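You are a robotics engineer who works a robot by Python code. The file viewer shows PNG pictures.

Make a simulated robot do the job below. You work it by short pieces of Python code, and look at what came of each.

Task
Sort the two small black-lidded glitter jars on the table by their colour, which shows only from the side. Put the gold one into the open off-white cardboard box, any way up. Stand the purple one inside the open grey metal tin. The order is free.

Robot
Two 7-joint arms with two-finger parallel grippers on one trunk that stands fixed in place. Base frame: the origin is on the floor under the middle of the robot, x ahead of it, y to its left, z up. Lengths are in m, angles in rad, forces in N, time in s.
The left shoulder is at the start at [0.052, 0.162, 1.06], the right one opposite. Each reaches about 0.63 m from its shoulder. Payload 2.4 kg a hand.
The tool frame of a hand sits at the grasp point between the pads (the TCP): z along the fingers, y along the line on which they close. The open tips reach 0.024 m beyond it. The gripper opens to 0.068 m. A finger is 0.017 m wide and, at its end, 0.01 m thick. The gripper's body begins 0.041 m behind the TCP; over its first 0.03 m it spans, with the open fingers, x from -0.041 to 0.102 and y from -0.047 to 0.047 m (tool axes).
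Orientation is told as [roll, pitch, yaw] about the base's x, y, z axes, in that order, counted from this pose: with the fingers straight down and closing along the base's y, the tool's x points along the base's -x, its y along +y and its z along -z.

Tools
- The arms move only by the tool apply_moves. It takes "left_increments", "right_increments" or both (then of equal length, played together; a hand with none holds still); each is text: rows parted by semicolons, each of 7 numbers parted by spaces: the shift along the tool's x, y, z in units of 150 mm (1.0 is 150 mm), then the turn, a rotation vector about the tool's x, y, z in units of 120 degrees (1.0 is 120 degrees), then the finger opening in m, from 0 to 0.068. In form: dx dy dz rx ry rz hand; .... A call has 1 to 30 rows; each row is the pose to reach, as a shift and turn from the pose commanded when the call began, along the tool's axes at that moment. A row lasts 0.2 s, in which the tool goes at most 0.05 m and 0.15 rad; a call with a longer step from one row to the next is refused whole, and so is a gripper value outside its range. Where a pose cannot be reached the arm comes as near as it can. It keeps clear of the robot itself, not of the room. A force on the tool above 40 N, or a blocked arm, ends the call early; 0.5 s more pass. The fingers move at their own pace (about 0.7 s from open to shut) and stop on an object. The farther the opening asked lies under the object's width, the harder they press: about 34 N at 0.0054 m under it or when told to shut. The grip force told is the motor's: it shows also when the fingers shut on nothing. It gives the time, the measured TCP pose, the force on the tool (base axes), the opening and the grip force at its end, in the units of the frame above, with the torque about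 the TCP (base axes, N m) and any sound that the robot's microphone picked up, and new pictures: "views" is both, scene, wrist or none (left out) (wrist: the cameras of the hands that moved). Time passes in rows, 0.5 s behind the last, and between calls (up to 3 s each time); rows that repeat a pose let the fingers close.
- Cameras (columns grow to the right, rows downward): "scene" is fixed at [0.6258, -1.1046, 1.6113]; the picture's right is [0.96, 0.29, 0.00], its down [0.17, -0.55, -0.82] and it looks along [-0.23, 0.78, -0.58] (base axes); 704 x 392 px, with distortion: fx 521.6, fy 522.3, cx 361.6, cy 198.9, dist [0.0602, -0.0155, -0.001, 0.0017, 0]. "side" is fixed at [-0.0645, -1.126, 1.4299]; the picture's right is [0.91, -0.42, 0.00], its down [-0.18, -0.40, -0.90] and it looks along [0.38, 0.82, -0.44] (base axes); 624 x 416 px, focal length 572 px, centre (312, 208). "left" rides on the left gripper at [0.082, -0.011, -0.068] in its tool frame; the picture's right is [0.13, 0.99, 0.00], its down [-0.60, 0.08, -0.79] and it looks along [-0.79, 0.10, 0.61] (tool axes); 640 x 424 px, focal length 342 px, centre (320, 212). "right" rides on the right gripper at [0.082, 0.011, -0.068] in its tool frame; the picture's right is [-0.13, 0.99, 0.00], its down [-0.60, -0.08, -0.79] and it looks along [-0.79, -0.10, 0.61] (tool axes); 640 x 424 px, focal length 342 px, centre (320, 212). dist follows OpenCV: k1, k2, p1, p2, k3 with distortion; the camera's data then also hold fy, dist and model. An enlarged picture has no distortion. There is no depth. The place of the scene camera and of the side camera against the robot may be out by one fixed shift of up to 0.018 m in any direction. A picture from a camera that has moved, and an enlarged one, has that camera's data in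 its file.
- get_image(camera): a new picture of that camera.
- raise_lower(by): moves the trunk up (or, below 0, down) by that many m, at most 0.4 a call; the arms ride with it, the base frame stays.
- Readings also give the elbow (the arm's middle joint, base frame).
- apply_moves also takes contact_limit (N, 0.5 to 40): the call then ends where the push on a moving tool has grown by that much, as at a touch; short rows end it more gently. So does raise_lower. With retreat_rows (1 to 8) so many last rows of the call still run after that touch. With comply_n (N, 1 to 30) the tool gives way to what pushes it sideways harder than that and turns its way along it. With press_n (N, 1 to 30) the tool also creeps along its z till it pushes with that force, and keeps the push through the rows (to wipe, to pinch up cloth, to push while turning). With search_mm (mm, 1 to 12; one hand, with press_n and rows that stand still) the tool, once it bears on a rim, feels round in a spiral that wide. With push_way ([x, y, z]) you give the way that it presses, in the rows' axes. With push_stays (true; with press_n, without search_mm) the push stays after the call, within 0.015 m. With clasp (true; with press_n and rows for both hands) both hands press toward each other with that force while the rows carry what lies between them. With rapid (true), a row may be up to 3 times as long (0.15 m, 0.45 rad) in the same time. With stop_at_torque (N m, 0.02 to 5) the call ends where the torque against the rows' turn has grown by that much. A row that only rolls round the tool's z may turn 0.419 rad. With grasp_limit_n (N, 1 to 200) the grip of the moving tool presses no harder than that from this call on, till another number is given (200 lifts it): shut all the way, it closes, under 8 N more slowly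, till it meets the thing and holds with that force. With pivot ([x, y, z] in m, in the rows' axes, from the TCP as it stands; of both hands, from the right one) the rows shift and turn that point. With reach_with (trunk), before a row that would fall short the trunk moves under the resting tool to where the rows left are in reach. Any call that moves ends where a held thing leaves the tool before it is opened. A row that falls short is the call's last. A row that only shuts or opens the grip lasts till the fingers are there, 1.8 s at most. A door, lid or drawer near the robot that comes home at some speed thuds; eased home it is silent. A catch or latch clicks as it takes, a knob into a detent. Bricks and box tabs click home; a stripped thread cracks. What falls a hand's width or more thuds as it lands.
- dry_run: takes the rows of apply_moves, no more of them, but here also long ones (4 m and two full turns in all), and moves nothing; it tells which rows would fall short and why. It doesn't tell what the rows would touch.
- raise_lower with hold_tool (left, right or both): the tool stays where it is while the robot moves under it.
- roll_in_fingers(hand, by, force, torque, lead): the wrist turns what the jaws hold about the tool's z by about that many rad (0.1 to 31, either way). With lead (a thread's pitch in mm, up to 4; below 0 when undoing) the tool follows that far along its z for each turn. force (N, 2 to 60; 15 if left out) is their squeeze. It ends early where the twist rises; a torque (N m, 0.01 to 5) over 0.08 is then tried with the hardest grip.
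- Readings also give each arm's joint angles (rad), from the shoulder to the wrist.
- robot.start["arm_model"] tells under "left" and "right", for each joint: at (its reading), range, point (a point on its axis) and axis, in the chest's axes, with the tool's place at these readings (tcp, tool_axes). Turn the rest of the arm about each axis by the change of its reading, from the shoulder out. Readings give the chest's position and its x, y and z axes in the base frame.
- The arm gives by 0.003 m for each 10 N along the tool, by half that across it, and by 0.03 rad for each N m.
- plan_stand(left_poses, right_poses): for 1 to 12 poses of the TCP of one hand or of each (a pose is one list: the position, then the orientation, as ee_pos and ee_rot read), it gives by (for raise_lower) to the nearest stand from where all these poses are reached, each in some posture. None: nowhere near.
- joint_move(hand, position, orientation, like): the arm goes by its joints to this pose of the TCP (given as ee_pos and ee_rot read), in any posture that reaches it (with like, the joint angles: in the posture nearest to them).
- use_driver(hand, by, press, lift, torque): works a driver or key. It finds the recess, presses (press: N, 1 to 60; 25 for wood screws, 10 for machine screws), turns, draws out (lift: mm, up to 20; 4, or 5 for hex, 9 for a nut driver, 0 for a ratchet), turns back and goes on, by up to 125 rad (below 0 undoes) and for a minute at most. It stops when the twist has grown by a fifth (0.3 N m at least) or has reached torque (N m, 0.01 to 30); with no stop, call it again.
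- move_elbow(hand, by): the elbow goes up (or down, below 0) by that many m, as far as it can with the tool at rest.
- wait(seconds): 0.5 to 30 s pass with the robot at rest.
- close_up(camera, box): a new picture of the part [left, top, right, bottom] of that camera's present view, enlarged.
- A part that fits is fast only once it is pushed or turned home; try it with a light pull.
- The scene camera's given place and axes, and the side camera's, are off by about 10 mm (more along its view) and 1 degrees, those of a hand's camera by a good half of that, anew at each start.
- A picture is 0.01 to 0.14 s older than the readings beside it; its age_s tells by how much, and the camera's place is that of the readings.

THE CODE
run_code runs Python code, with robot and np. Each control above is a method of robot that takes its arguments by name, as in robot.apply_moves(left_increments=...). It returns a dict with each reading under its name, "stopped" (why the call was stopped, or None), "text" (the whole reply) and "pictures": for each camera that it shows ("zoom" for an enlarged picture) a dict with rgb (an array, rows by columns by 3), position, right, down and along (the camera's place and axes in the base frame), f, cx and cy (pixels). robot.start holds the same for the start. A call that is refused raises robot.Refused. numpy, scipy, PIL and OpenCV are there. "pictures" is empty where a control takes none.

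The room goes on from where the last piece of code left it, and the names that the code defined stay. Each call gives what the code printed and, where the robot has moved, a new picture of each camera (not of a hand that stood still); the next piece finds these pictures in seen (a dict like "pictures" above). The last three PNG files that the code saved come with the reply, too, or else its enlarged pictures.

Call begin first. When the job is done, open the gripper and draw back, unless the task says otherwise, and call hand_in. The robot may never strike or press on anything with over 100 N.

Request:
begin()

```text
The code runs in /workdir/runs/start0.
time: 0.0
left_ee_pos: [0.3278, 0.0026, 1.0777]
left_ee_rot: [0.002, 0.001, -0.001]
left_contact_force: [0.1, -0.6, 0.2]
left_torque: [-0.01, 0.04, -0.01]
left_opening: 0.0679
left_grasp_force: 0.1
left_joint angles: [2.021, 0.244, -1.19, 1.564, 1.908, -2.011, 1.456]
left_elbow: [0.2731, 0.1981, 1.1421]
right_ee_pos: [0.3206, -0.3106, 1.1309]
right_ee_rot: [0.0, 0.0, -0.002]
right_contact_force: [0.1, 0.1, -0.1]
right_torque: [-0.02, -0.02, -0.01]
right_opening: 0.0679
right_grasp_force: 0.0
right_joint angles: [2.871, 0.986, -2.241, 1.415, 2.084, -2.018, 0.333]
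right_elbow: [0.1275, -0.3533, 1.1893]
trunk travel left (down, up): [-0.275, 0.574]
chest position: [0.0381, -0.0012, 1.0605]
chest axes: [[0.9909, 0.0, -0.1347], [0.0002, 1.0, 0.0018], [0.1347, -0.0018, 0.9909]]
at 0 s; pictures: scene, right, left, side
```

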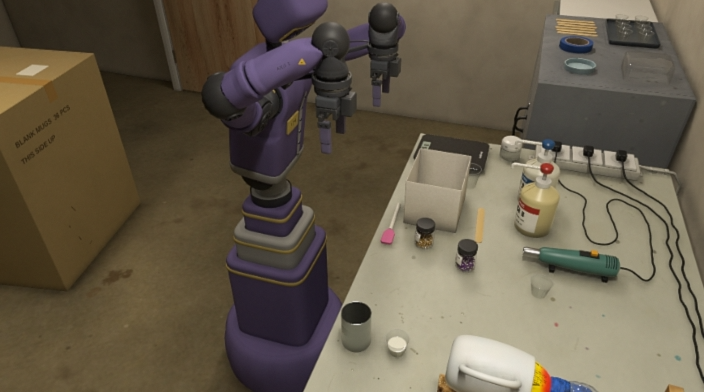

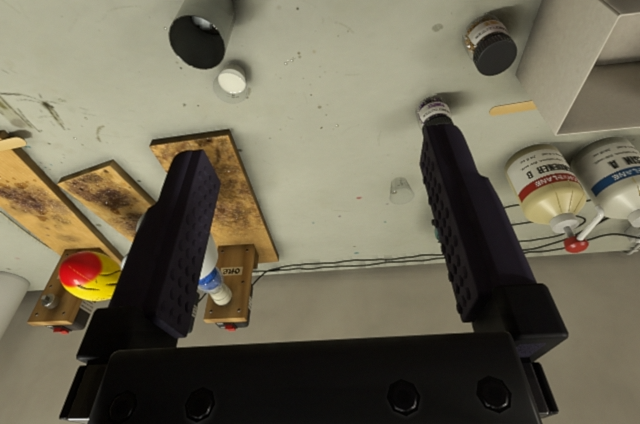

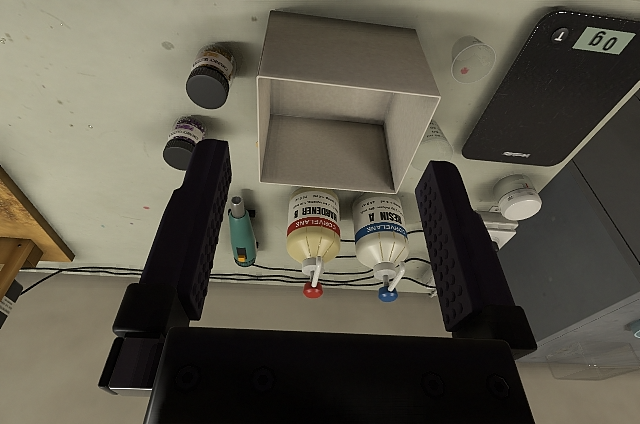

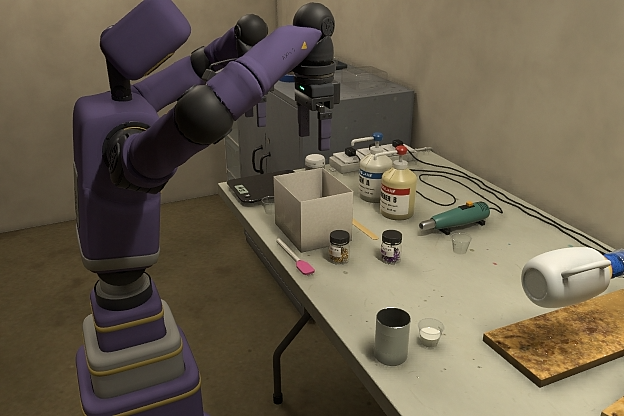

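```python
from PIL import Image
print(robot.start.keys())
for k,v in robot.start['pictures'].items():
    print(k,{kk:(vv if kk!='rgb' else vv.shape) for kk,vv in v.items()})
a=robot.close_up(camera='side',box=[310,215,430,295])
b=robot.close_up(camera='scene',box=[390,200,510,290])
c=robot.close_up(camera='side',box=[350,290,470,380])
for n,r in zip('abc',[a,b,c]):
    Image.fromarray(r['pictures']['zoom']['rgb']).save(n+'.png')
print(robot.start['arm_model'])
```

```text
dict_keys(['stopped', 'text', 'time', 'left_ee_pos', 'left_ee_rot', 'left_contact_force', 'left_torque', 'left_opening', 'left_grasp_force', 'left_joint angles', 'left_elbow', 'right_ee_pos', 'right_ee_rot', 'right_contact_force', 'right_torque', 'right_opening', 'right_grasp_force', 'right_joint angles', 'right_elbow', 'trunk travel left (down, up)', 'chest position', 'chest axes', 'pictures', 'arm_model'])
scene {'position': array([ 0.6258, -1.1046,  1.6113]), 'right': array([0.9579, 0.2871, 0.    ]), 'down': array([ 0.1663, -0.5548, -0.8152]), 'along': array([-0.234 ,  0.7809, -0.5792]), 'f': 521.6, 'cx': 361.6, 'cy': 198.9, 'fy': 522.3, 'dist': array([ 0.0602, -0.0155, -0.001 ,  0.0017,  0.    ]), 'model': 'radial', 'age_s': 0.059, 'rgb': (392, 704, 3)}
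right {'position': array([ 0.239 , -0.2989,  1.1994]), 'right': array([ 1.269e-01,  9.919e-01, -9.000e-04]), 'down': array([ 0.6036, -0.0765,  0.7936]), 'along': array([ 0.7872, -0.1012, -0.6084]), 'f': 341.5, 'cx': 320.0, 'cy': 212.0, 'age_s': 0.031, 'rgb': (424, 640, 3)}
left {'position': array([ 0.2464, -0.0082,  1.1468]), 'right': array([-0.1296,  0.9916,  0.0022]), 'down': array([0.605 , 0.0773, 0.7925]), 'along': array([ 0.7856,  0.104 , -0.61  ]), 'f': 341.5, 'cx': 320.0, 'cy': 212.0, 'age_s': 0.042, 'rgb': (424, 640, 3)}
side {'position': array([-0.0645, -1.126 ,  1.4299]), 'right': array([ 0.9074, -0.4203,  0.    ]), 'down': array([-0.1835, -0.3961, -0.8997]), 'along': array([ 0.3781,  0.8163, -0.4366]), 'f': 571.5, 'cx': 312.0, 'cy': 208.0, 'age_s': 0.056, 'rgb': (416, 624, 3)}
{'left': {'at': [2.02109, 0.2447, -1.18997, 1.56364, 1.90695, -2.0101, 1.45508], 'range': [[-1.15192, 2.96706], [-0.40143, 2.56563], [-2.56563, 2.56563], [0.03491, 2.51327], [-2.86234, 2.86234], [-2.00713, 2.00713], [-3.00197, 3.00197]], 'point': [[0.0148, 0.103, -0.0003], [0.0148, 0.1641, -0.0005], [0.0774, 0.1815, 0.0301], [0.2243, 0.1986, 0.1128], [0.2503, 0.1417, 0.1548], [0.257, 0.0068, 0.2205], [0.2646, 0.0067, 0.166]], 'axis': [[-0.0002, -1.0, 0.0018], [-0.4396, 0.0017, 0.8982], [-0.8715, -0.2428, -0.4261], [0.4889, -0.3621, -0.7937], [-0.0446, 0.8982, -0.4373], [-0.9837, -0.1157, -0.1374], [-0.1386, 0.0018, 0.9903]], 'slides': [False, False, False, False, False, False, False], 'tcp': [0.28, 0.0065, 0.0561], 'tool_axes': [[-0.9904, -0.0003, -0.1386], [0.0, 1.0, -0.0018], [0.1386, -0.0018, -0.9903]]}, 'right': {'at': [2.87159, 0.98663, -2.2417, 1.41459, 2.08427, -2.01708, 0.33318], 'range': [[-1.15192, 2.96706], [-0.40143, 2.56563], [-2.56563, 2.56563], [0.03491, 2.51327], [-2.86234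, 2.86234], [-2.00713, 2.00713], [-3.00197, 3.00197]], 'point': [[0.0148, -0.0992, 0.0], [0.0148, -0.1604, 0.0001], [0.0251, -0.2202, 0.0384], [0.0695, -0.3484, 0.14], [0.1255, -0.3506, 0.1904], [0.2433, -0.306, 0.2721], [0.2509, -0.3062, 0.2176]], 'axis': [[-0.0002, -1.0, 0.0018], [0.9651, -0.0007, -0.262], [0.1443, -0.8333, 0.5337], [-0.62, 0.3442, 0.7051], [0.7843, 0.2977, 0.5443], [0.3242, -0.9447, 0.0495], [0.1387, -0.0044, -0.9903]], 'slides': [False, False, False, False, False, False, False], 'tcp': [0.2663, -0.3067, 0.1077], 'tool_axes': [[-0.9903, -0.0009, -0.1387], [-0.0003, 1.0, -0.0044], [0.1387, -0.0044, -0.9903]]}}
at 0 s; pictures: a.png, b.png, c.png
```

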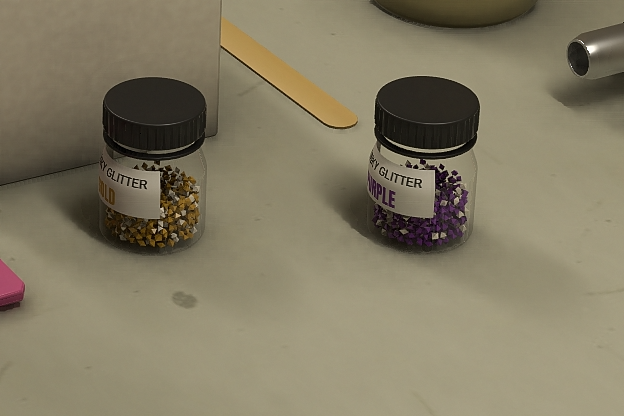

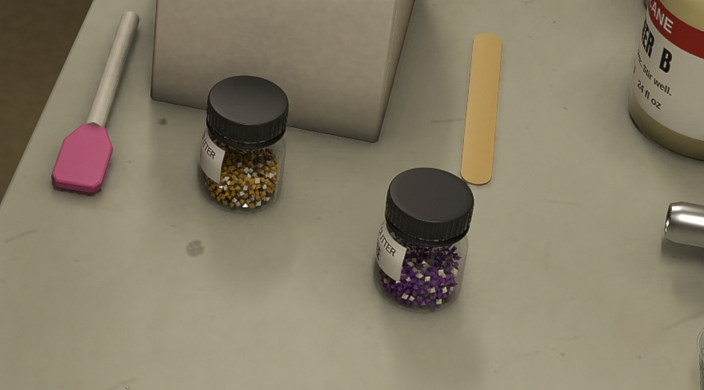

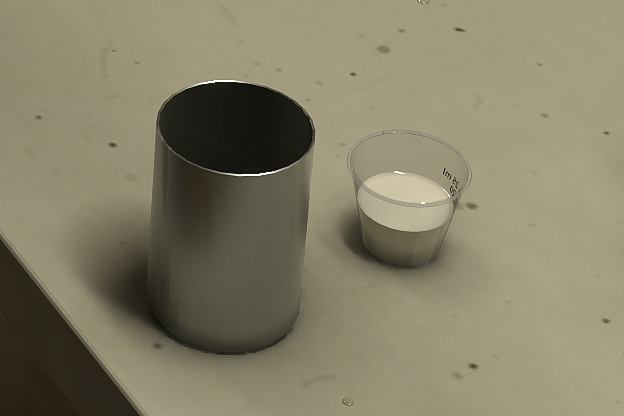

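```python
Z={}
Z['s_j']=a['pictures']['zoom'];Z['c_j']=b['pictures']['zoom'];Z['s_t']=c['pictures']['zoom']
def cu(cam,box,name):
    r=robot.close_up(camera=cam,box=box)
    p=r['pictures']['zoom'];Z[name]=p
    Image.fromarray(p['rgb']).save(name+'.png')
    return p
cu('right',[140,0,290,110],'r_t')
cu('left',[130,30,340,180],'l_j')
cu('scene',[315,290,435,370],'c_t')
for k,v in Z.items(): print(k,{kk:(vv if kk!='rgb' else vv.shape) for kk,vv in v.items()})
```

```text
s_j {'position': array([-0.0645, -1.126 ,  1.4299]), 'right': array([ 0.9074, -0.4203,  0.    ]), 'down': array([-0.1835, -0.3961, -0.8997]), 'along': array([ 0.3781,  0.8163, -0.4366]), 'f': 2971.7, 'cx': 10.4, 'cy': -36.4, 'age_s': 0.056, 'rgb': (416, 624, 3)}
c_j {'position': array([ 0.6258, -1.1046,  1.6113]), 'right': array([0.9579, 0.2871, 0.    ]), 'down': array([ 0.1663, -0.5548, -0.8152]), 'along': array([-0.234 ,  0.7809, -0.5792]), 'f': 2271.2, 'cx': -30.9, 'cy': -5.1, 'age_s': 0.059, 'rgb': (390, 704, 3)}
s_t {'position': array([-0.0645, -1.126 ,  1.4299]), 'right': array([ 0.9074, -0.4203,  0.    ]), 'down': array([-0.1835, -0.3961, -0.8997]), 'along': array([ 0.3781,  0.8163, -0.4366]), 'f': 2641.5, 'cx': -141.0, 'cy': -379.0, 'age_s': 0.056, 'rgb': (416, 624, 3)}
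r_t {'position': array([ 0.239 , -0.2989,  1.1994]), 'right': array([ 1.269e-01,  9.919e-01, -9.000e-04]), 'down': array([ 0.6036, -0.0765,  0.7936]), 'along': array([ 0.7872, -0.1012, -0.6084]), 'f': 1316.4, 'cx': 724.7, 'cy': 817.2, 'age_s': 0.031, 'rgb': (424, 640, 3)}
l_j {'position': array([ 0.2464, -0.0082,  1.1468]), 'right': array([-0.1296,  0.9916,  0.0022]), 'down': array([0.605 , 0.0773, 0.7925]), 'along': array([ 0.7856,  0.104 , -0.61  ]), 'f': 965.4, 'cx': 560.3, 'cy': 514.5, 'age_s': 0.042, 'rgb': (424, 640, 3)}
c_t {'position': array([ 0.6258, -1.1046,  1.6113]), 'right': array([0.9579, 0.2871, 0.    ]), 'down': array([ 0.1663, -0.5548, -0.8152]), 'along': array([-0.234 ,  0.7809, -0.5792]), 'f': 2570.5, 'cx': 286.3, 'cy': -447.1, 'age_s': 0.059, 'rgb': (390, 704, 3)}
at 0 s; pictures: r_t.png, l_j.png, c_t.png
```

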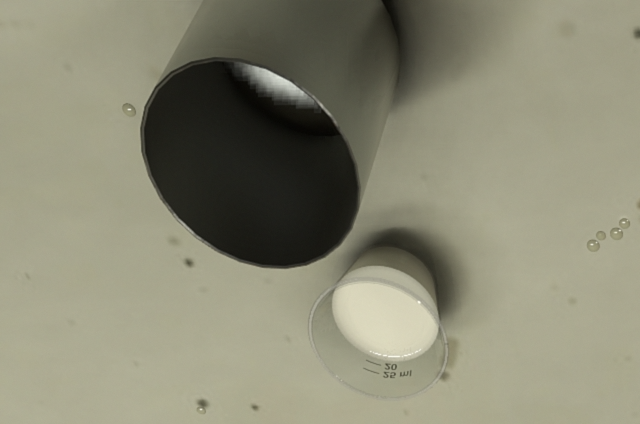

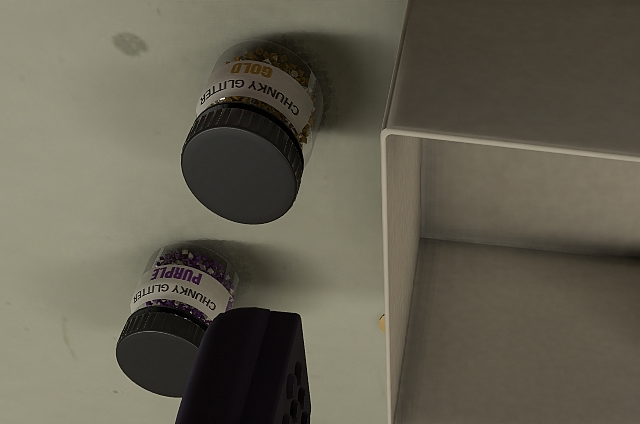

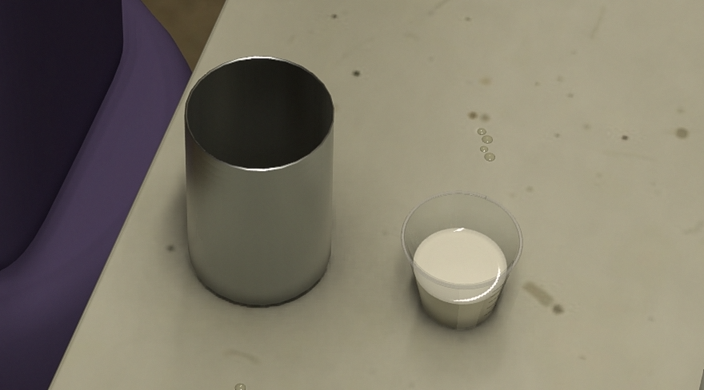

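```python
import cv2
S=robot.start['pictures']
def ray(p,u,v):
    if 'dist' in p:
        K=np.array([[p['f'],0,p['cx']],[0,p['fy'],p['cy']],[0,0,1.]])
        x,y=cv2.undistortPoints(np.array([[[u,v]]],float),K,np.array(p['dist']))[0,0]
    else:
        x=(u-p['cx'])/p['f'];y=(v-p['cy'])/p['f']
    d=x*p['right']+y*p['down']+p['along']
    return np.array(p['position']),d/np.linalg.norm(d)
def tri(*obs):
    A=np.zeros((3,3));bb=np.zeros(3);R=[ray(*o) for o in obs]
    for o,d in R:
        M=np.eye(3)-np.outer(d,d);A+=M;bb+=M@o
    X=np.linalg.solve(A,bb)
    return X.round(4),[round(float(np.linalg.norm(np.cross(X-o,d))),4) for o,d in R]
def onz(p,u,v,z):
    o,d=ray(p,u,v);return (o+d*(z-o[2])/d[2]).round(4)
def proj(p,X):
    d=np.array(X)-p['position'];return (p['cx']+p['f']*(d@p['right'])/(d@p['along']),p['cy']+p['f']*(d@p['down'])/(d@p['along']))
print('gold lid',tri((Z['s_j'],155,100),(Z['c_j'],248,99),(Z['l_j'],240,175),(S['right'],495,56)))
print('gold lid wrist',tri((Z['l_j'],240,175),(S['right'],495,56)))
print('gold lid fixed',tri((Z['s_j'],155,100),(Z['c_j'],248,99)))
print('purple lid',tri((Z['s_j'],428,99),(Z['c_j'],431,196),(Z['l_j'],165,364)))
print('purple lid fixed',tri((Z['s_j'],428,99),(Z['c_j'],431,196)))
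print('tin',tri((Z['s_t'],236,128),(Z['c_t'],259,112),(Z['r_t'],251,163)))
print('tin fixed',tri((Z['s_t'],236,128),(Z['c_t'],259,112)))
print('spot',tri((Z['s_j'],184,299),(Z['c_j'],195,247),(Z['l_j'],129,44),(S['right'],437,27)))
print('spot fixed',tri((Z['s_j'],184,299),(Z['c_j'],195,247)))
print('spot wr',tri((Z['l_j'],129,44),(S['right'],437,27)))
print('box corners')
print(tri((S['left'],257,77),(S['side'],300,202),(S['scene'],407,180)))
print(tri((S['left'],440,97),(S['side'],274,176),(S['scene'],419,149)))
print(tri((S['left'],260,182),(S['side'],353,192),(S['scene'],463,190)))
print(tri((S['left'],396,193),(S['side'],322,168),(S['scene'],471,156)))
```

```text
gold lid (array([ 0.4799, -0.1059,  0.8095]), [0.0062, 0.0195, 0.0021, 0.0151])
gold lid wrist (array([ 0.489 , -0.1098,  0.7877]), [0.005, 0.005])
gold lid fixed (array([ 0.4862, -0.081 ,  0.7999]), [0.0106, 0.0106])
purple lid (array([ 0.5918, -0.1494,  0.8092]), [0.0089, 0.0121, 0.0043])
purple lid fixed (array([ 0.5973, -0.1339,  0.7995]), [0.0091, 0.0091])
tin (array([ 0.406 , -0.4464,  0.8333]), [0.0093, 0.0156, 0.0083])
tin fixed (array([ 0.4118, -0.4304,  0.8201]), [0.01, 0.01])
spot (array([ 0.4662, -0.163 ,  0.745 ]), [0.0081, 0.0183, 0.0032, 0.0138])
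spot fixed (array([ 0.4715, -0.1396,  0.7326]), [0.011, 0.011])
spot wr (array([ 0.476 , -0.1689,  0.7205]), [0.0043, 0.0043])
box corners
(array([ 0.4138, -0.0342,  0.8806]), [0.0062, 0.0126, 0.0168])
(array([0.4132, 0.1287, 0.8801]), [0.0066, 0.0095, 0.0151])
(array([ 0.5529, -0.0329,  0.8767]), [0.0076, 0.0107, 0.017])
(array([0.5523, 0.1336, 0.8767]), [0.0087, 0.0101, 0.0173])
at 0 s; pictures: none, as the robot has not moved
```

```python
from scipy.spatial.transform import Rotation as Rot
R0=np.diag([-1.,1,-1])
def RM(rpy): return Rot.from_euler('xyz',rpy).as_matrix()@R0
def RPY(R): return Rot.from_matrix(R@R0.T).as_euler('xyz')
last=dict(robot.start)
def upd(r):
    global last
    last.update({k:v for k,v in r.items() if k!='pictures'});return r
def pose(h): return np.array(last[h+'_ee_pos']),RM(last[h+'_ee_rot'])
def show(r,h='right'):
    print('stopped',r.get('stopped'),'| pos',r.get(h+'_ee_pos'),'rot',r.get(h+'_ee_rot'),'F',r.get(h+'_contact_force'),'open',r.get(h+'_opening'),'grip',r.get(h+'_grasp_force'))
    print('  joints',r.get(h+'_joint angles'),'elbow',r.get(h+'_elbow'),'chest',r.get('chest position'))
    for l in r['text'].split('\n'):
        if not l.startswith(('left_','right_','time','chest','trunk travel')): print('  >',l)
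def rows(h,pos=None,rpy=None,op=None,step=0.03,astep=0.1,hold=1,R=None,ease=True):
    p0,Rc=pose(h)
    p1=p0 if pos is None else np.array(pos,float)
    R1=R if R is not None else (Rc if rpy is None else RM(rpy))
    d=Rc.T@(p1-p0);w=Rot.from_matrix(Rc.T@R1).as_rotvec()
    n=max(1,int(np.ceil(max(np.linalg.norm(d)/step,np.linalg.norm(w)/astep))))
    ts=[(i+1)/n for i in range(n)]
    if ease and n>=3 and n+2+hold<=30:
        ts=[0.35/n]+[(0.35+0.65+i*(n-2+0.0)/(max(n-2,1)))/n for i in range(n-1)]+[1-0.35/n,1]
    ts+= [1]*hold
    return ';'.join(' '.join('%.5f'%x for x in list(d*t/0.15)+list(w*t/np.radians(120)))+' %.4f'%op for t in ts)
OP={'left':0.068,'right':0.068}
def mv(h,pos=None,rpy=None,op=None,step=0.03,astep=0.1,hold=1,R=None,dry=False,views='none',**kw):
    if op is None: op=OP[h]
    s=rows(h,pos,rpy,op,step,astep,hold,R)
    if dry:
        r=robot.dry_run(**{h+'_increments':s});print(r['text']);return r
    OP[h]=op
    r=upd(robot.apply_moves(**{h+'_increments':s},views=views,**kw));show(r,h);return r
for name,ps in dict(purple=[[0.595,-0.152,0.79,0,0,0]],purple_t=[[0.595,-0.152,0.79,0,-0.4,0]],gold=[[0.485,-0.108,0.79,0,0,0]],box=[[0.485,0.045,0.8,0,0,0],[0.485,0.045,0.98,0,0,0]],tin=[[0.407,-0.447,0.85,0,0,0],[0.407,-0.447,0.95,0,0,0]],
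   allp=[[0.595,-0.152,0.79,0,0,0],[0.595,-0.152,0.9,0,0,0],[0.407,-0.447,0.85,0,0,0],[0.407,-0.447,0.95,0,0,0]]).items():
    print(name,robot.plan_stand(right_poses=ps)['text'])
print(robot.plan_stand(left_poses=[[0.485,-0.108,0.79,0,0,0],[0.485,0.045,0.8,0,0,0],[0.485,0.045,0.98,0,0,0]])['text'])
```

```text
purple by: None
purple_t by: None
gold by: -0.2
box by: None
tin by: None
allp by: None
by: None
at 0 s; pictures: scene, side
```

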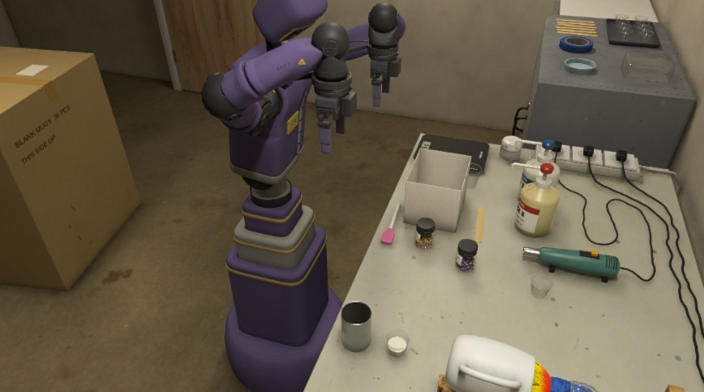

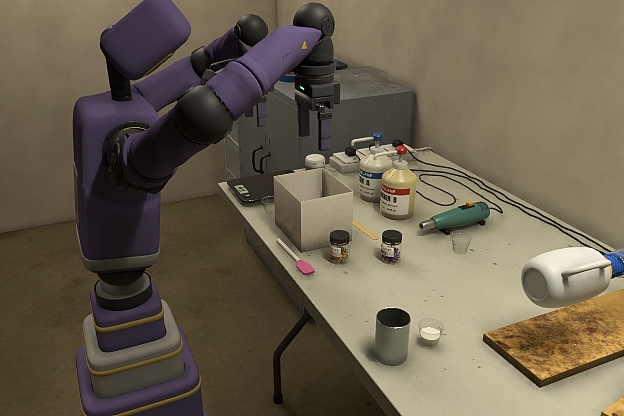

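```python
from scipy.optimize import least_squares
AM=robot.start['arm_model']
def fk(h,q,chest=None):
    m=AM[h];cp,ca=chest if chest else (np.array(last['chest position']),np.array(last['chest axes']).T)
    R=np.eye(3);t=np.zeros(3);pts=[]
    for i in range(7):
        ax=np.array(m['axis'][i]);ax=ax/np.linalg.norm(ax);p=np.array(m['point'][i])
        pts.append(cp+ca@(R@p+t))
        Ri=Rot.from_rotvec(ax*(q[i]-m['at'][i])).as_matrix()
        t=t+R@(p-Ri@p);R=R@Ri
    return cp+ca@(R@np.array(m['tcp'])+t),ca@R@np.array(m['tool_axes']).T,pts
for h in ['left','right']:
    p,R,pts=fk(h,last[h+'_joint angles']);print(p,RPY(R),last[h+'_ee_pos'],np.round(pts,3))
def lean(az,th,flip=True):
    # fingers lean by th from straight down toward azimuth az; flip: camera on the upper side
    return Rot.from_euler('z',az).as_matrix()@Rot.from_euler('y',-th).as_matrix()@Rot.from_euler('z',np.pi if flip else 0).as_matrix()@R0
def ps(h,L):
    r=robot.plan_stand(**{h+'_poses':[list(map(float,p))+list(map(float,RPY(R))) for p,R in L]});return r['text']
for th in [0.3,0.5,0.7,0.9,1.1]:
    print(th,'purple',ps('right',[([0.595,-0.152,0.79],lean(0,th))]),'tin',ps('right',[([0.407,-0.447,0.85],lean(-0.67,th))]),
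      'gold',ps('right',[([0.485,-0.108,0.79],lean(0,th))]),'box',ps('right',[([0.485,0.045,0.82],lean(0.4,th))]),'boxL',ps('left',[([0.485,0.045,0.82],lean(0,th))]))
```

```text
[0.32278412 0.00514148 1.07829939] [ 0.00116613 -0.00292418 -0.00044367] [0.3278, 0.0026, 1.0777] [[0.053 0.102 1.058]
 [0.053 0.163 1.058]
 [0.119 0.18  1.08 ]
 [0.276 0.197 1.142]
 [0.307 0.14  1.18 ]
 [0.322 0.005 1.244]
 [0.322 0.005 1.189]]
[ 0.31635836 -0.30794377  1.13082268] [-0.00374337 -0.00310632  0.00166065] [0.3206, -0.3106, 1.1309] [[ 0.053 -0.1    1.058]
 [ 0.053 -0.162  1.058]
 [ 0.068 -0.221  1.095]
 [ 0.126 -0.35   1.189]
 [ 0.188 -0.352  1.232]
 [ 0.316 -0.307  1.297]
 [ 0.316 -0.308  1.242]]
0.3 purple by: None tin by: -0.1 gold by: -0.1 box by: -0.1 boxL by: -0.1
0.5 purple by: -0.2 tin by: -0.1 gold by: -0.1 box by: 0.0 boxL by: -0.1
0.7 purple by: -0.2 tin by: 0.0 gold by: 0.0 box by: 0.0 boxL by: 0.0
0.9 purple by: -0.2 tin by: 0.0 gold by: 0.0 box by: 0.0 boxL by: 0.0
1.1 purple by: -0.2 tin by: 0.0 gold by: 0.0 box by: 0.0 boxL by: 0.0
at 0 s; pictures: scene, side
```

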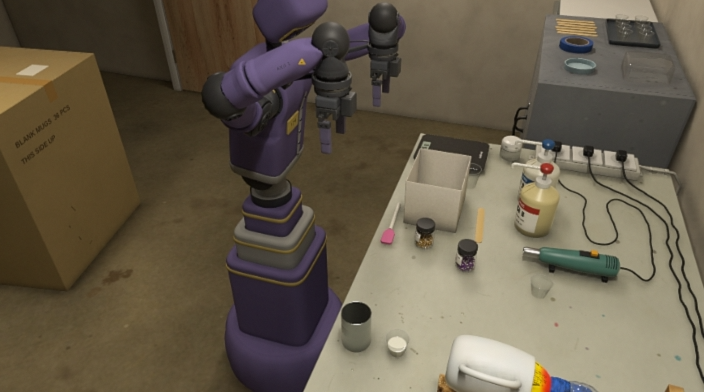

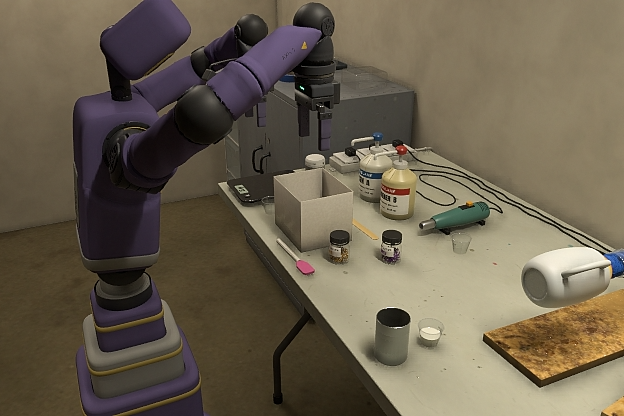

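```python
def ik(h,p,R,chest=None,n=25,seed=0,q0=None):
    rg=np.array(AM[h]['range']);rng=np.random.default_rng(seed);out=[]
    mid=rg.mean(1);half=(rg[:,1]-rg[:,0])/2
    for k in range(n):
        s=np.clip(q0,rg[:,0]+1e-3,rg[:,1]-1e-3) if (q0 is not None and k==0) else rg[:,0]+rng.random(7)*(rg[:,1]-rg[:,0])
        def f(q):
            pp,RR,_=fk(h,q,chest)
            return np.r_[(pp-p)*10,Rot.from_matrix(RR@R.T).as_rotvec(),0.01*((q-mid)/half)**3]
        r=least_squares(f,s,bounds=(rg[:,0],rg[:,1]),max_nfev=60)
        if np.linalg.norm(r.fun[:6])<0.01:
            if not any(np.abs(r.x-o).max()<0.2 for o in out): out.append(r.x)
    return out
for h,p,R in [('right',[0.40,-0.35,1.02],lean(-0.4,0.8)),('right',[0.407,-0.447,0.86],lean(-0.6,0.7)),('right',[0.485,-0.108,0.81],lean(0,0.7)),('right',[0.485,-0.108,0.81],lean(0,0.7,False)),('left',[0.42,0.1,1.05],lean(0,0.8))]:
    print(h,p)
    for q in ik(h,np.array(p),R,n=12): print('  ',q.round(2),fk(h,q)[2][3].round(3))
```

```text
right [0.4, -0.35, 1.02]
   [ 0.07  1.92  0.16  2.03 -1.91  1.04  1.1 ] [ 0.083 -0.385  1.142]
   [ 1.38  1.45 -0.89  2.03 -2.09  1.43  0.92] [ 0.104 -0.397  1.059]
   [ 1.13  1.42 -0.6   2.03 -2.11  1.48  0.89] [ 0.108 -0.396  1.049]
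   [ 2.59 -0.27  2.18  2.03  1.81  0.73 -1.53] [ 0.214 -0.118  1.232]
   [ 0.08  1.92  0.15  2.03  1.23 -1.04 -2.04] [ 0.083 -0.385  1.143]
   [ 1.65  1.47 -1.19  2.03 -2.07  1.4   0.94] [ 0.101 -0.397  1.066]
right [0.407, -0.447, 0.86]
   [-0.6   1.93  0.15  1.62 -2.16  0.58  1.38] [ 0.131 -0.384  1.107]
   [ 0.55  1.37 -0.53  1.62 -2.31  1.    0.94] [ 0.098 -0.393  1.013]
   [ 0.32  1.08  0.    1.62 -2.48  1.22  0.67] [ 0.099 -0.373  0.953]
   [ 1.05  1.45 -1.14  1.62  0.88 -0.91 -2.11] [ 0.102 -0.396  1.035]
   [ 1.76 -0.03  1.93  1.62  2.26  0.92 -1.34] [ 0.293 -0.179  1.063]
right [0.485, -0.108, 0.81]
   [ 1.18  0.62 -1.35  1.65 -2.62  1.17  1.14] [ 0.238 -0.279  0.96 ]
   [ 0.55 -0.31  0.1   1.65  2.86  1.34 -0.12] [ 0.17  -0.09   0.861]
   [ 1.31  0.63 -1.52  1.65  0.57 -1.11 -1.9 ] [ 0.246 -0.282  0.979]
right [0.485, -0.108, 0.81]
   [ 1.33  0.63 -1.55  1.65  0.58 -1.1   1.26] [ 0.247 -0.282  0.983]
   [ 1.28  0.63 -1.47  1.65 -2.58  1.13 -1.92] [ 0.244 -0.281  0.974]
   [ 1.48  0.62 -1.77  1.65 -2.51  1.02 -1.75] [ 0.256 -0.28   1.008]
   [ 0.76  0.38 -0.68  1.65  0.25 -1.35  0.68] [ 0.203 -0.235  0.885]
   [ 1.12  0.6  -1.25  1.65  0.49 -1.2   1.08] [ 0.233 -0.277  0.949]
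left [0.42, 0.1, 1.05]
   [-0.65  2.45  1.12  2.09 -1.82  1.18  1.45] [0.201 0.297 1.192]
   [ 2.08  0.76 -1.54  2.09 -1.96  1.5   1.34] [0.23  0.308 1.131]
   [ 2.13  0.76 -1.6   2.08  1.2  -1.46 -1.79] [0.227 0.308 1.138]
at 0 s; pictures: none, as the robot has not moved
```

```python
print('jug',tri((S['side'],535,282),(S['scene'],452,360)))
R=lean(-0.4,0.8)
r=upd(robot.joint_move(hand='right',position=[0.40,-0.35,1.05],orientation=list(map(float,RPY(R))),like=[1.65,1.47,-1.19,2.03,1.07,-1.4,-2.2]));show(r)
```

```text
jug (array([ 0.611 , -0.5483,  0.9049]), [0.005, 0.005])
stopped None | pos [0.4003, -0.351, 1.0501] rot [0.005, 0.799, 2.747] F [0.5, -0.4, -0.1] open 0.0679 grip 0.1
  joints [1.969, 1.435, -1.356, 1.997, 1.154, -1.504, -2.25] elbow [0.1074, -0.3962, 1.0722] chest [0.038, -0.002, 1.056]
at 3 s; pictures: scene, right, side
```

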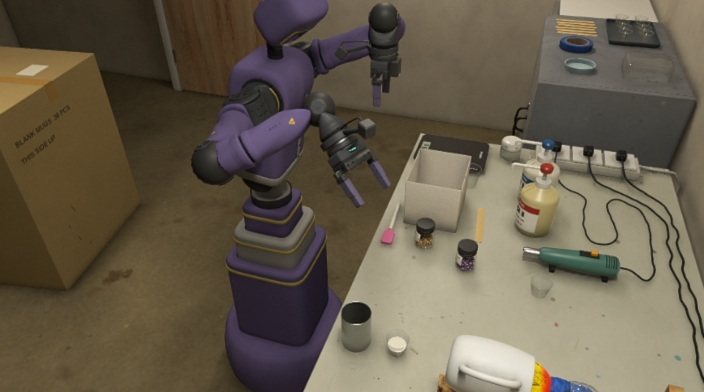

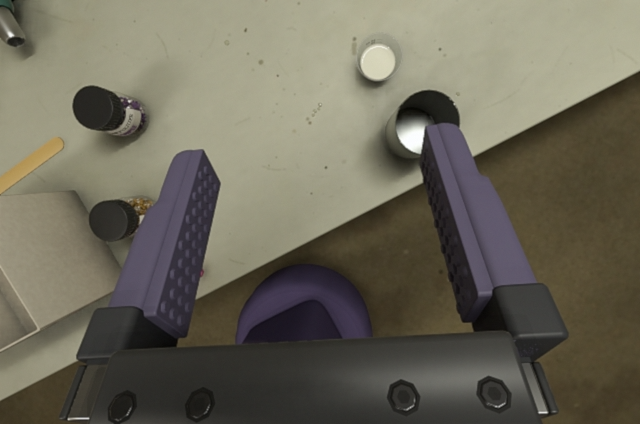

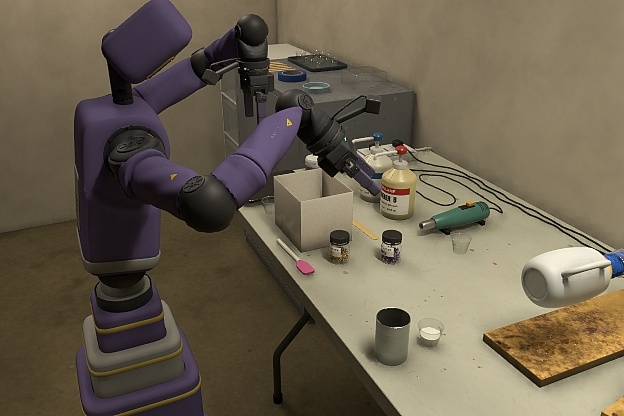

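```python
V={}
def snap(name,cam='right',save=True):
    p=robot.get_image(camera=cam)['pictures'][cam];V[name]=p
    if save: Image.fromarray(p['rgb']).save(name+'.png')
    return p
V['v0']=seen['right']
mv('right',[0.39,-0.43,0.95],R=lean(-0.5,0.8))
snap('v1')
mv('right',[0.39,-0.44,0.90],R=lean(-0.5,0.6))
snap('v2')
```

```text
stopped None | pos [0.3879, -0.429, 0.9486] rot [-0.009, 0.797, 2.636] F [-1.0, -0.6, 0.3] open 0.0679 grip 0.1
  joints [1.714, 1.651, -1.52, 1.911, 0.993, -1.066, -2.236] elbow [0.0597, -0.4031, 1.0571] chest [0.0377, -0.0023, 1.056]
  > right joints allow a turn about the tool's z of: [5.236, -0.698]
stopped None | pos [0.3913, -0.4396, 0.9016] rot [-0.003, 0.604, 2.639] F [0.2, 1.1, 0.3] open 0.0679 grip 0.0
  joints [1.642, 1.559, -1.555, 1.717, 1.152, -1.058, -2.365] elbow [0.0824, -0.4023, 1.051] chest [0.0378, -0.0023, 1.056]
  > right joints allow a turn about the tool's z of: [5.236, -0.524]
at 6 s; pictures: scene, right, side, v1.png, v2.png
```

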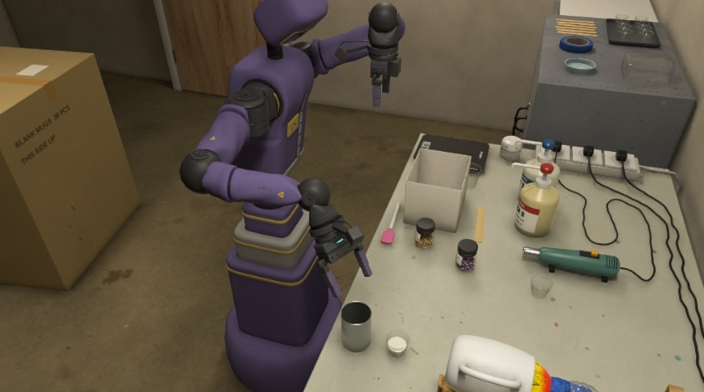

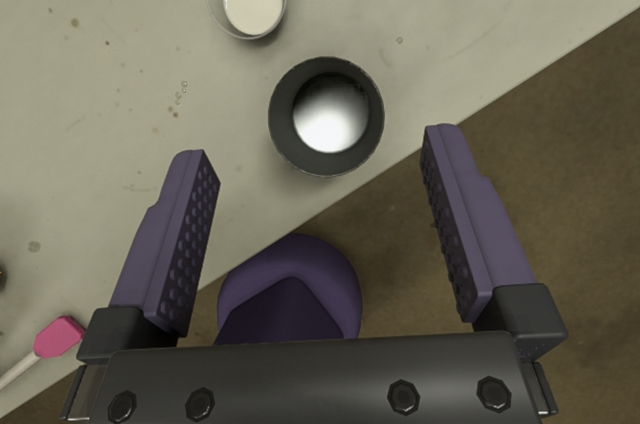

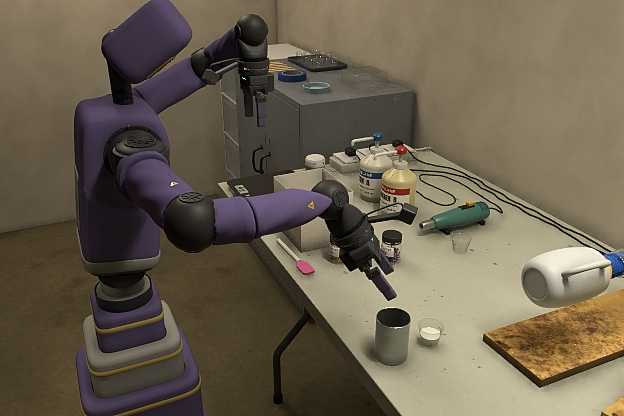

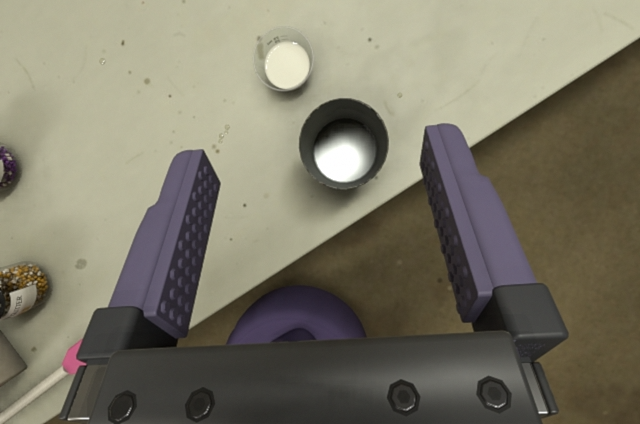

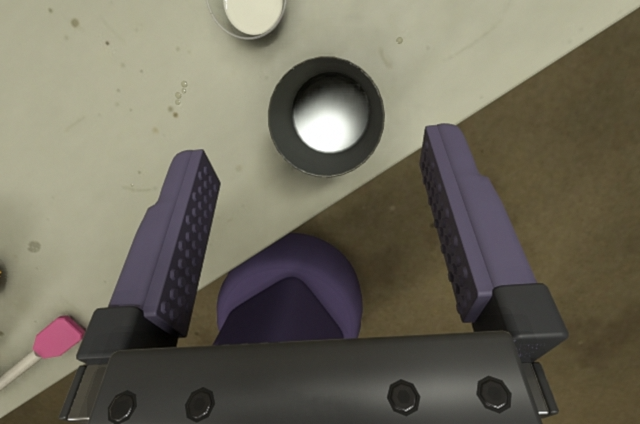

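```python
PO={}
def snap(name,cam='right',save=True):
    p=robot.get_image(camera=cam)['pictures'][cam];V[name]=p
    if save: Image.fromarray(p['rgb']).save(name+'.png')
    return p
cu('right',[230,40,420,190],'t2')
mv('right',[0.40,-0.36,0.92],R=lean(-1.0,0.9));snap('v3')
mv('right',[0.40,-0.30,0.93],R=lean(-0.3,1.1));snap('v4')
```

```text
stopped None | pos [0.3998, -0.36, 0.9181] rot [0.007, 0.901, 2.146] F [1.0, 0.0, 0.2] open 0.0679 grip 0.1
  joints [1.625, 1.264, -1.609, 2.033, 0.611, -1.676, -1.372] elbow [0.1489, -0.3803, 1.0442] chest [0.0376, -0.0019, 1.0579]
  > right joints allow a turn about the tool's z of: [4.538, -1.745]
stopped None | pos [0.4016, -0.3006, 0.9291] rot [0.004, 1.1, 2.847] F [1.0, 0.8, -0.2] open 0.0679 grip 0.1
  joints [1.545, 1.511, -1.642, 2.346, 0.274, -1.124, -1.621] elbow [0.0944, -0.399, 1.0471] chest [0.0389, -0.0018, 1.0573]
  > right joints allow a turn about the tool's z of: [4.538, -1.396]
at 10 s; pictures: scene, right, side, t2.png, v3.png, v4.png
```

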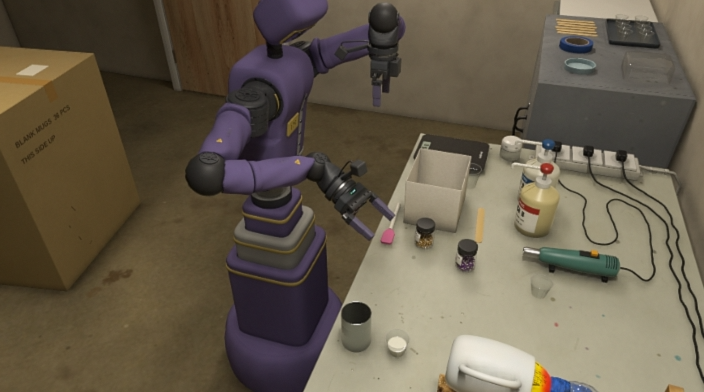

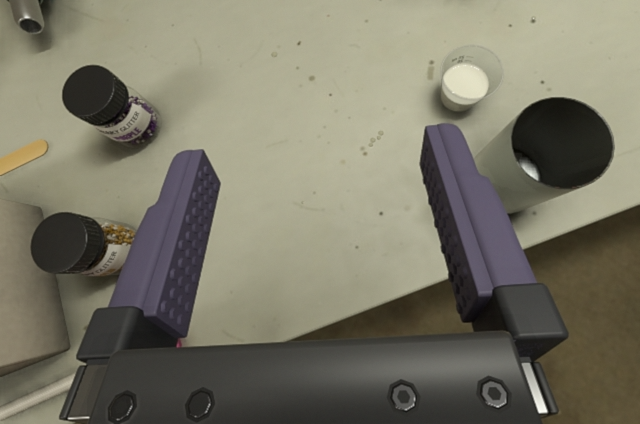

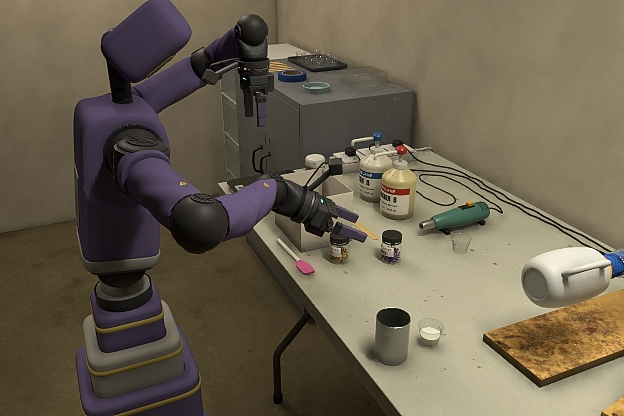

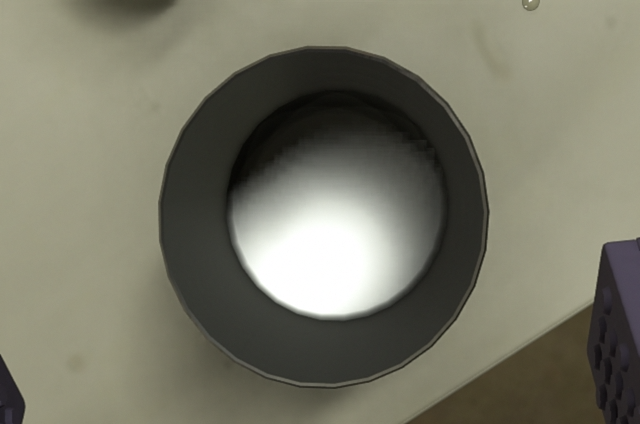

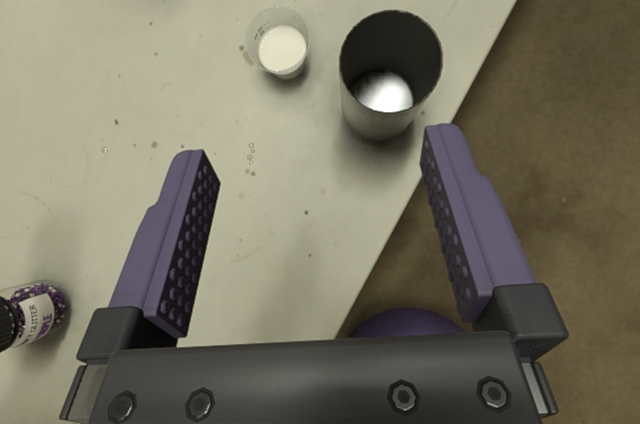

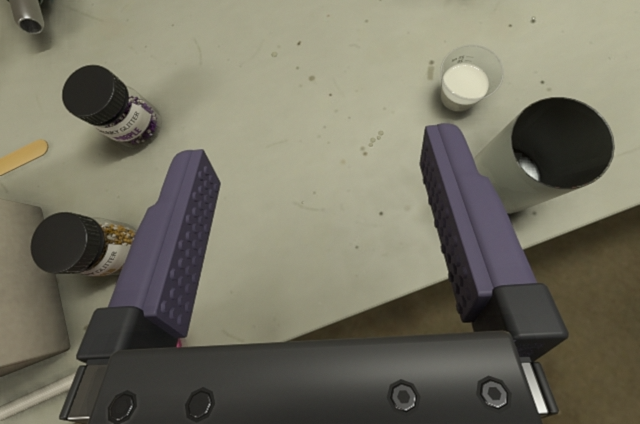

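```python
from scipy import ndimage as ndi
V['s0']=S['right']
def blobs(p):
    g=cv2.cvtColor(p['rgb'],cv2.COLOR_RGB2GRAY).astype(float)
    d=ndi.gaussian_filter(g,4)-ndi.gaussian_filter(g,1.0)
    bg=ndi.median_filter(g,15);mn=ndi.minimum_filter(bg,13);mx=ndi.maximum_filter(bg,13)
    m=(d==ndi.maximum_filter(d,7))&(d>5)&(mn>110)&(mx-mn<18)
    out=[]
    for y,x in zip(*np.nonzero(m)):
        if 4<x<635 and 4<y<419:
            w=np.clip(d[y-3:y+4,x-3:x+4]-0.3*d[y,x],0,None);yy,xx=np.mgrid[-3:4,-3:4]
            out.append((x+(w*xx).sum()/w.sum()+0.5,y+(w*yy).sum()/w.sum()+0.5,d[y,x]))
    return out
names=['s0','v0','v1','v2','v3','v4']
B={n:blobs(V[n]) for n in names}
print(tri((V['v0'],326,167),(V['v1'],245,205),(V['v3'],306,213),(V['v4'],381,213)))
print(tri((V['v0'],298,53),(V['v1'],147,81),(V['v3'],154,145),(V['v4'],312,78)))
import matplotlib;matplotlib.use('Agg');import matplotlib.pyplot as plt
plt.figure(figsize=(9,9))
for n in names:
    P=np.array([onz(V[n],u,v,0.735) for u,v,s in B[n]]);plt.scatter(P[:,0],P[:,1],s=[s for u,v,s in B[n]],label=n)
plt.xlim(0.3,0.8);plt.ylim(-0.6,-0.1);plt.legend();plt.savefig('pl.png')
```

```text
(array([ 0.4208, -0.3386,  0.7363]), [0.0011, 0.0006, 0.0022, 0.0026])
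(array([ 0.5408, -0.3432,  0.7815]), [0.0274, 0.0027, 0.0107, 0.0186])
Traceback (most recent call last):
  File "code10", line 19, in <module>
    import matplotlib;matplotlib.use('Agg');import matplotlib.pyplot as plt
    ^^^^^^^^^^^^^^^^^
ModuleNotFoundError: No module named 'matplotlib'
at 10 s; pictures: none, as the robot has not moved
```

```python
CAMR=dict(pos=np.array([0.082,0.011,-0.068]))
def corr(p,x):
    # correction x: shift (camera axes right,down,along) and rotvec (camera axes)
    A=np.c_[p['right'],p['down'],p['along']]
    U,_,Vt=np.linalg.svd(A);A=U@Vt
    A2=A@Rot.from_rotvec(x[3:6]).as_matrix()
    q=dict(p);q['position']=p['position']+A@x[:3];q['right'],q['down'],q['along']=A2.T
    return q
def cluster(x,z,tol,names):
    pts=[(n,u,v,s,onz(corr(V[n],x),u,v,z)[:2]) for n in names for u,v,s in B[n]]
    pts=[p for p in pts if 0.33<p[4][0]<0.75 and -0.6<p[4][1]<0.1]
    pts.sort(key=lambda p:-p[3]);used=set();T=[]
    for i,p in enumerate(pts):
        if i in used: continue
        tr={p[0]:i}
        for n in names:
            if n==p[0]: continue
            c=sorted([(np.linalg.norm(q[4]-p[4]),j) for j,q in enumerate(pts) if q[0]==n and j not in used])
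            if c and c[0][0]<tol and (len(c)<2 or c[1][0]>1.5*c[0][0]): tr[n]=c[0][1]
        if len(tr)>=3:
            used|=set(tr.values());T.append([pts[j] for j in tr.values()])
    return T
def fitcam(T,x0,z0):
    def f(w):
        x=w[:6];z=w[6];res=[]
        C={n:corr(V[n],x) for n in set(t[0] for tr in T for t in tr)}
        for tr in T:
            P=[]
            for n,u,v,s,_ in tr:
                o,d=ray(C[n],u,v);P.append((o+d*(z-o[2])/d[2])[:2])
            P=np.array(P);res+=list((P-P.mean(0)).ravel()/0.0007)
        return np.r_[res,x[:3]/0.004,x[3:]/0.008]
    r=least_squares(f,np.r_[x0,z0],loss='soft_l1',x_scale=0.01)
    return r.x,np.sqrt(np.mean(r.fun[:-6]**2))*0.7,np.sqrt(np.diag(np.linalg.inv(r.jac.T@r.jac)))
x=np.zeros(6);z=0.736
for tol,nn in [(0.008,names[1:]),(0.005,names[1:]),(0.006,names),(0.004,names)]:
    T=cluster(x,z,tol,nn);w,e,sd=fitcam(T,x,z);x=w[:6];z=w[6]
    print(len(T),[len(t) for t in T],w.round(4),e,sd.round(4))
```

```text
27 [4, 4, 3, 3, 5, 5, 4, 4, 4, 4, 3, 3, 3, 4, 3, 4, 4, 5, 4, 5, 4, 3, 4, 4, 4, 3, 3] [ 4.30e-03 -7.00e-04  1.57e-02  1.19e-02  3.00e-04  2.10e-02  7.24e-01] 1.001009379891454 [0.001  0.0008 0.0014 0.0022 0.0025 0.0037 0.0013]
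26 [4, 4, 3, 4, 5, 5, 5, 4, 4, 5, 5, 3, 4, 3, 4, 4, 4, 4, 5, 4, 5, 5, 4, 4, 4, 4] [ 4.900e-03 -5.000e-04  1.710e-02  1.360e-02 -1.200e-03  2.470e-02
  7.224e-01] 0.4917779023459182 [0.0009 0.0008 0.0012 0.002  0.0023 0.0033 0.0012]
31 [5, 5, 3, 5, 5, 6, 6, 3, 4, 5, 3, 3, 6, 6, 3, 5, 3, 5, 5, 5, 5, 5, 5, 5, 5, 4, 4, 3, 4, 4, 3] [ 0.0025 -0.0019  0.0131  0.0099  0.0042  0.0131  0.7266] 0.6274262377915767 [0.0006 0.0006 0.0009 0.0018 0.0018 0.002  0.0008]
32 [5, 5, 3, 5, 6, 6, 6, 3, 4, 4, 3, 3, 3, 3, 6, 6, 3, 5, 3, 5, 5, 5, 5, 5, 5, 6, 5, 5, 4, 4, 4, 3] [ 0.0018 -0.0022  0.0127  0.0093  0.0059  0.0125  0.7271] 0.6127422116934211 [0.0006 0.0006 0.0008 0.0017 0.0017 0.002  0.0008]
at 10 s; pictures: none, as the robot has not moved
```

```python
p=snap('v4b',save=False);pp,RR=pose('right')
print(RR.T@(p['position']-pp),RR.T@p['right'],RR.T@p['down'],RR.T@p['along'])
for xx in [np.zeros(6),x]:
    q=corr(p,xx)
    print([np.round(proj(q,pp+RR@np.array([sx*0.0085,sy*0.034,0.024])),1) for sy in (-1,1) for sx in (1,-1)])
f1=cu('right',[150,130,250,200],'f1');f2=cu('right',[390,110,490,180],'f2')
print(f1['f'],f1['cx'],f1['cy'],f2['f'],f2['cx'],f2['cy'])
```

```text
[ 0.08392957  0.00898548 -0.06985355] [-0.12928462  0.99164482 -0.0029105 ] [-0.60319397 -0.08097219 -0.79348274] [-0.78709538 -0.10089828  0.60858974]
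[array([226.3, 139.9]), array([241.3, 173.2]), array([422.7, 119.1]), array([417.8, 156.4])]
[array([206.9, 142.9]), array([225.6, 179.6]), array([426.1, 117. ]), array([420.5, 158.8])]
2068.7 1046.9 496.7 2068.7 -406.9 617.8
at 10 s; pictures: f1.png, f2.png
```

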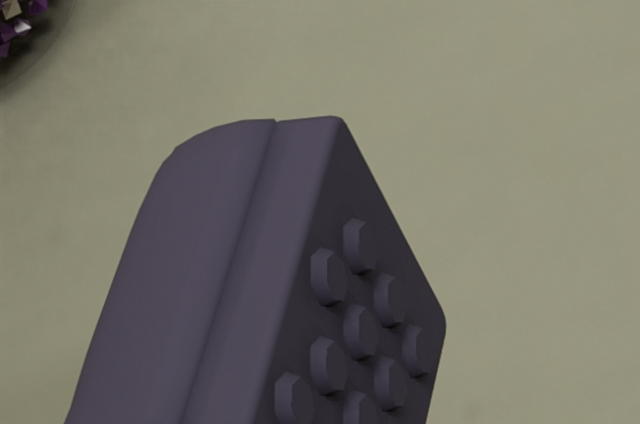

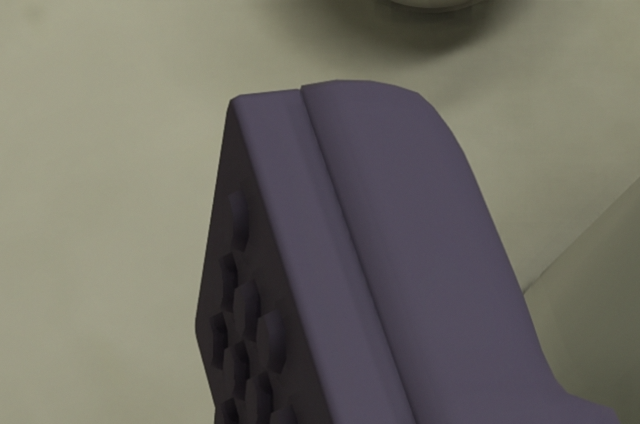

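```python
XC=x.copy();ZT=z
C=lambda n: corr(V[n] if n in V else Z[n],XC)
def projN(p,X):
    d=X-p['position'];zz=d@p['along'];return np.c_[p['cx']+p['f']*(d@p['right'])/zz,p['cy']+p['f']*(d@p['down'])/zz]
def circ(c,r,n=60):
    a=np.linspace(0,2*np.pi,n,endpoint=False);return np.c_[c[0]+r*np.cos(a),c[1]+r*np.sin(a),np.full(n,c[2])]
def fitc(obs,w0):
    def f(w):
        res=[]
        for p,pts in obs:
            for u,v in pts:
                o,d=ray(p,u,v);P=o+d*(w[2]-o[2])/d[2];res.append(np.linalg.norm(P[:2]-w[:2])-w[3])
        return np.array(res)
    r=least_squares(f,w0);return r.x.round(4),np.abs(r.fun).max().round(4)
tin_obs=[(C('t2'),[(159,215),(489,212),(325,45),(325,388),(205,97),(440,95),(445,335),(205,335)]),
 (C('r_t'),[(141,135),(360,195),(220,58),(282,268)]),
 (C('v1'),[(299.5,143),(388.5,143),(344,98),(344,189.5)]),
 (C('v3'),[(339,62),(443,58),(392,10),(388,113)]),
 (C('v4'),[(511,140),(614,148),(558,97),(565,188)])]
print('tin rim',fitc(tin_obs,[0.41,-0.44,0.82,0.03]))
for o in tin_obs: 
    P=np.array([onz(o[0],u,v,0.82) for u,v in o[1]]);print(P[:4].mean(0))
print('bottom at table z',[onz(C('t2'),u,v,ZT+0.002) for u,v in [(228,205),(447,205),(337,90),(333,320)]])
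print('purple',tri((C('v0'),93,107),(C('v4'),88,91),(S['left'],177,154)),tri((C('v0'),93,107),(C('v4'),88,91)))
print('gold',tri((C('v0'),108,221),(C('v4'),58,243),(C('s0'),495,56)))
```

```text
tin rim (array([ 0.4101, -0.4503,  0.8122,  0.0297]), np.float64(0.0015))
[ 0.41095 -0.4517   0.82   ]
[ 0.407425 -0.447025  0.82    ]
[ 0.408525 -0.4511    0.82    ]
[ 0.409375 -0.4472    0.82    ]
[ 0.408075 -0.4439    0.82    ]
bottom at table z [array([ 0.4284, -0.4274,  0.7291]), array([ 0.3953, -0.4743,  0.7291]), array([ 0.4348, -0.4669,  0.7291]), array([ 0.3878, -0.433 ,  0.7291])]
purple (array([ 0.5934, -0.1611,  0.795 ]), [0.001, 0.0011, 0.0006]) (array([ 0.5947, -0.1598,  0.7927]), [0.001, 0.001])
gold (array([ 0.4823, -0.1113,  0.795 ]), [0.0015, 0.0016, 0.0021])
at 10 s; pictures: none, as the robot has not moved
```

```python
r=mv('left',[0.28,0.30,1.12],R=lean(0.4,0.7,False),dry=True)
r=mv('right',[0.42,-0.20,1.02],R=lean(0.0,0.8),dry=True)
```

```text
every row is in reach
every row is in reach
at 10 s; pictures: scene, side
```

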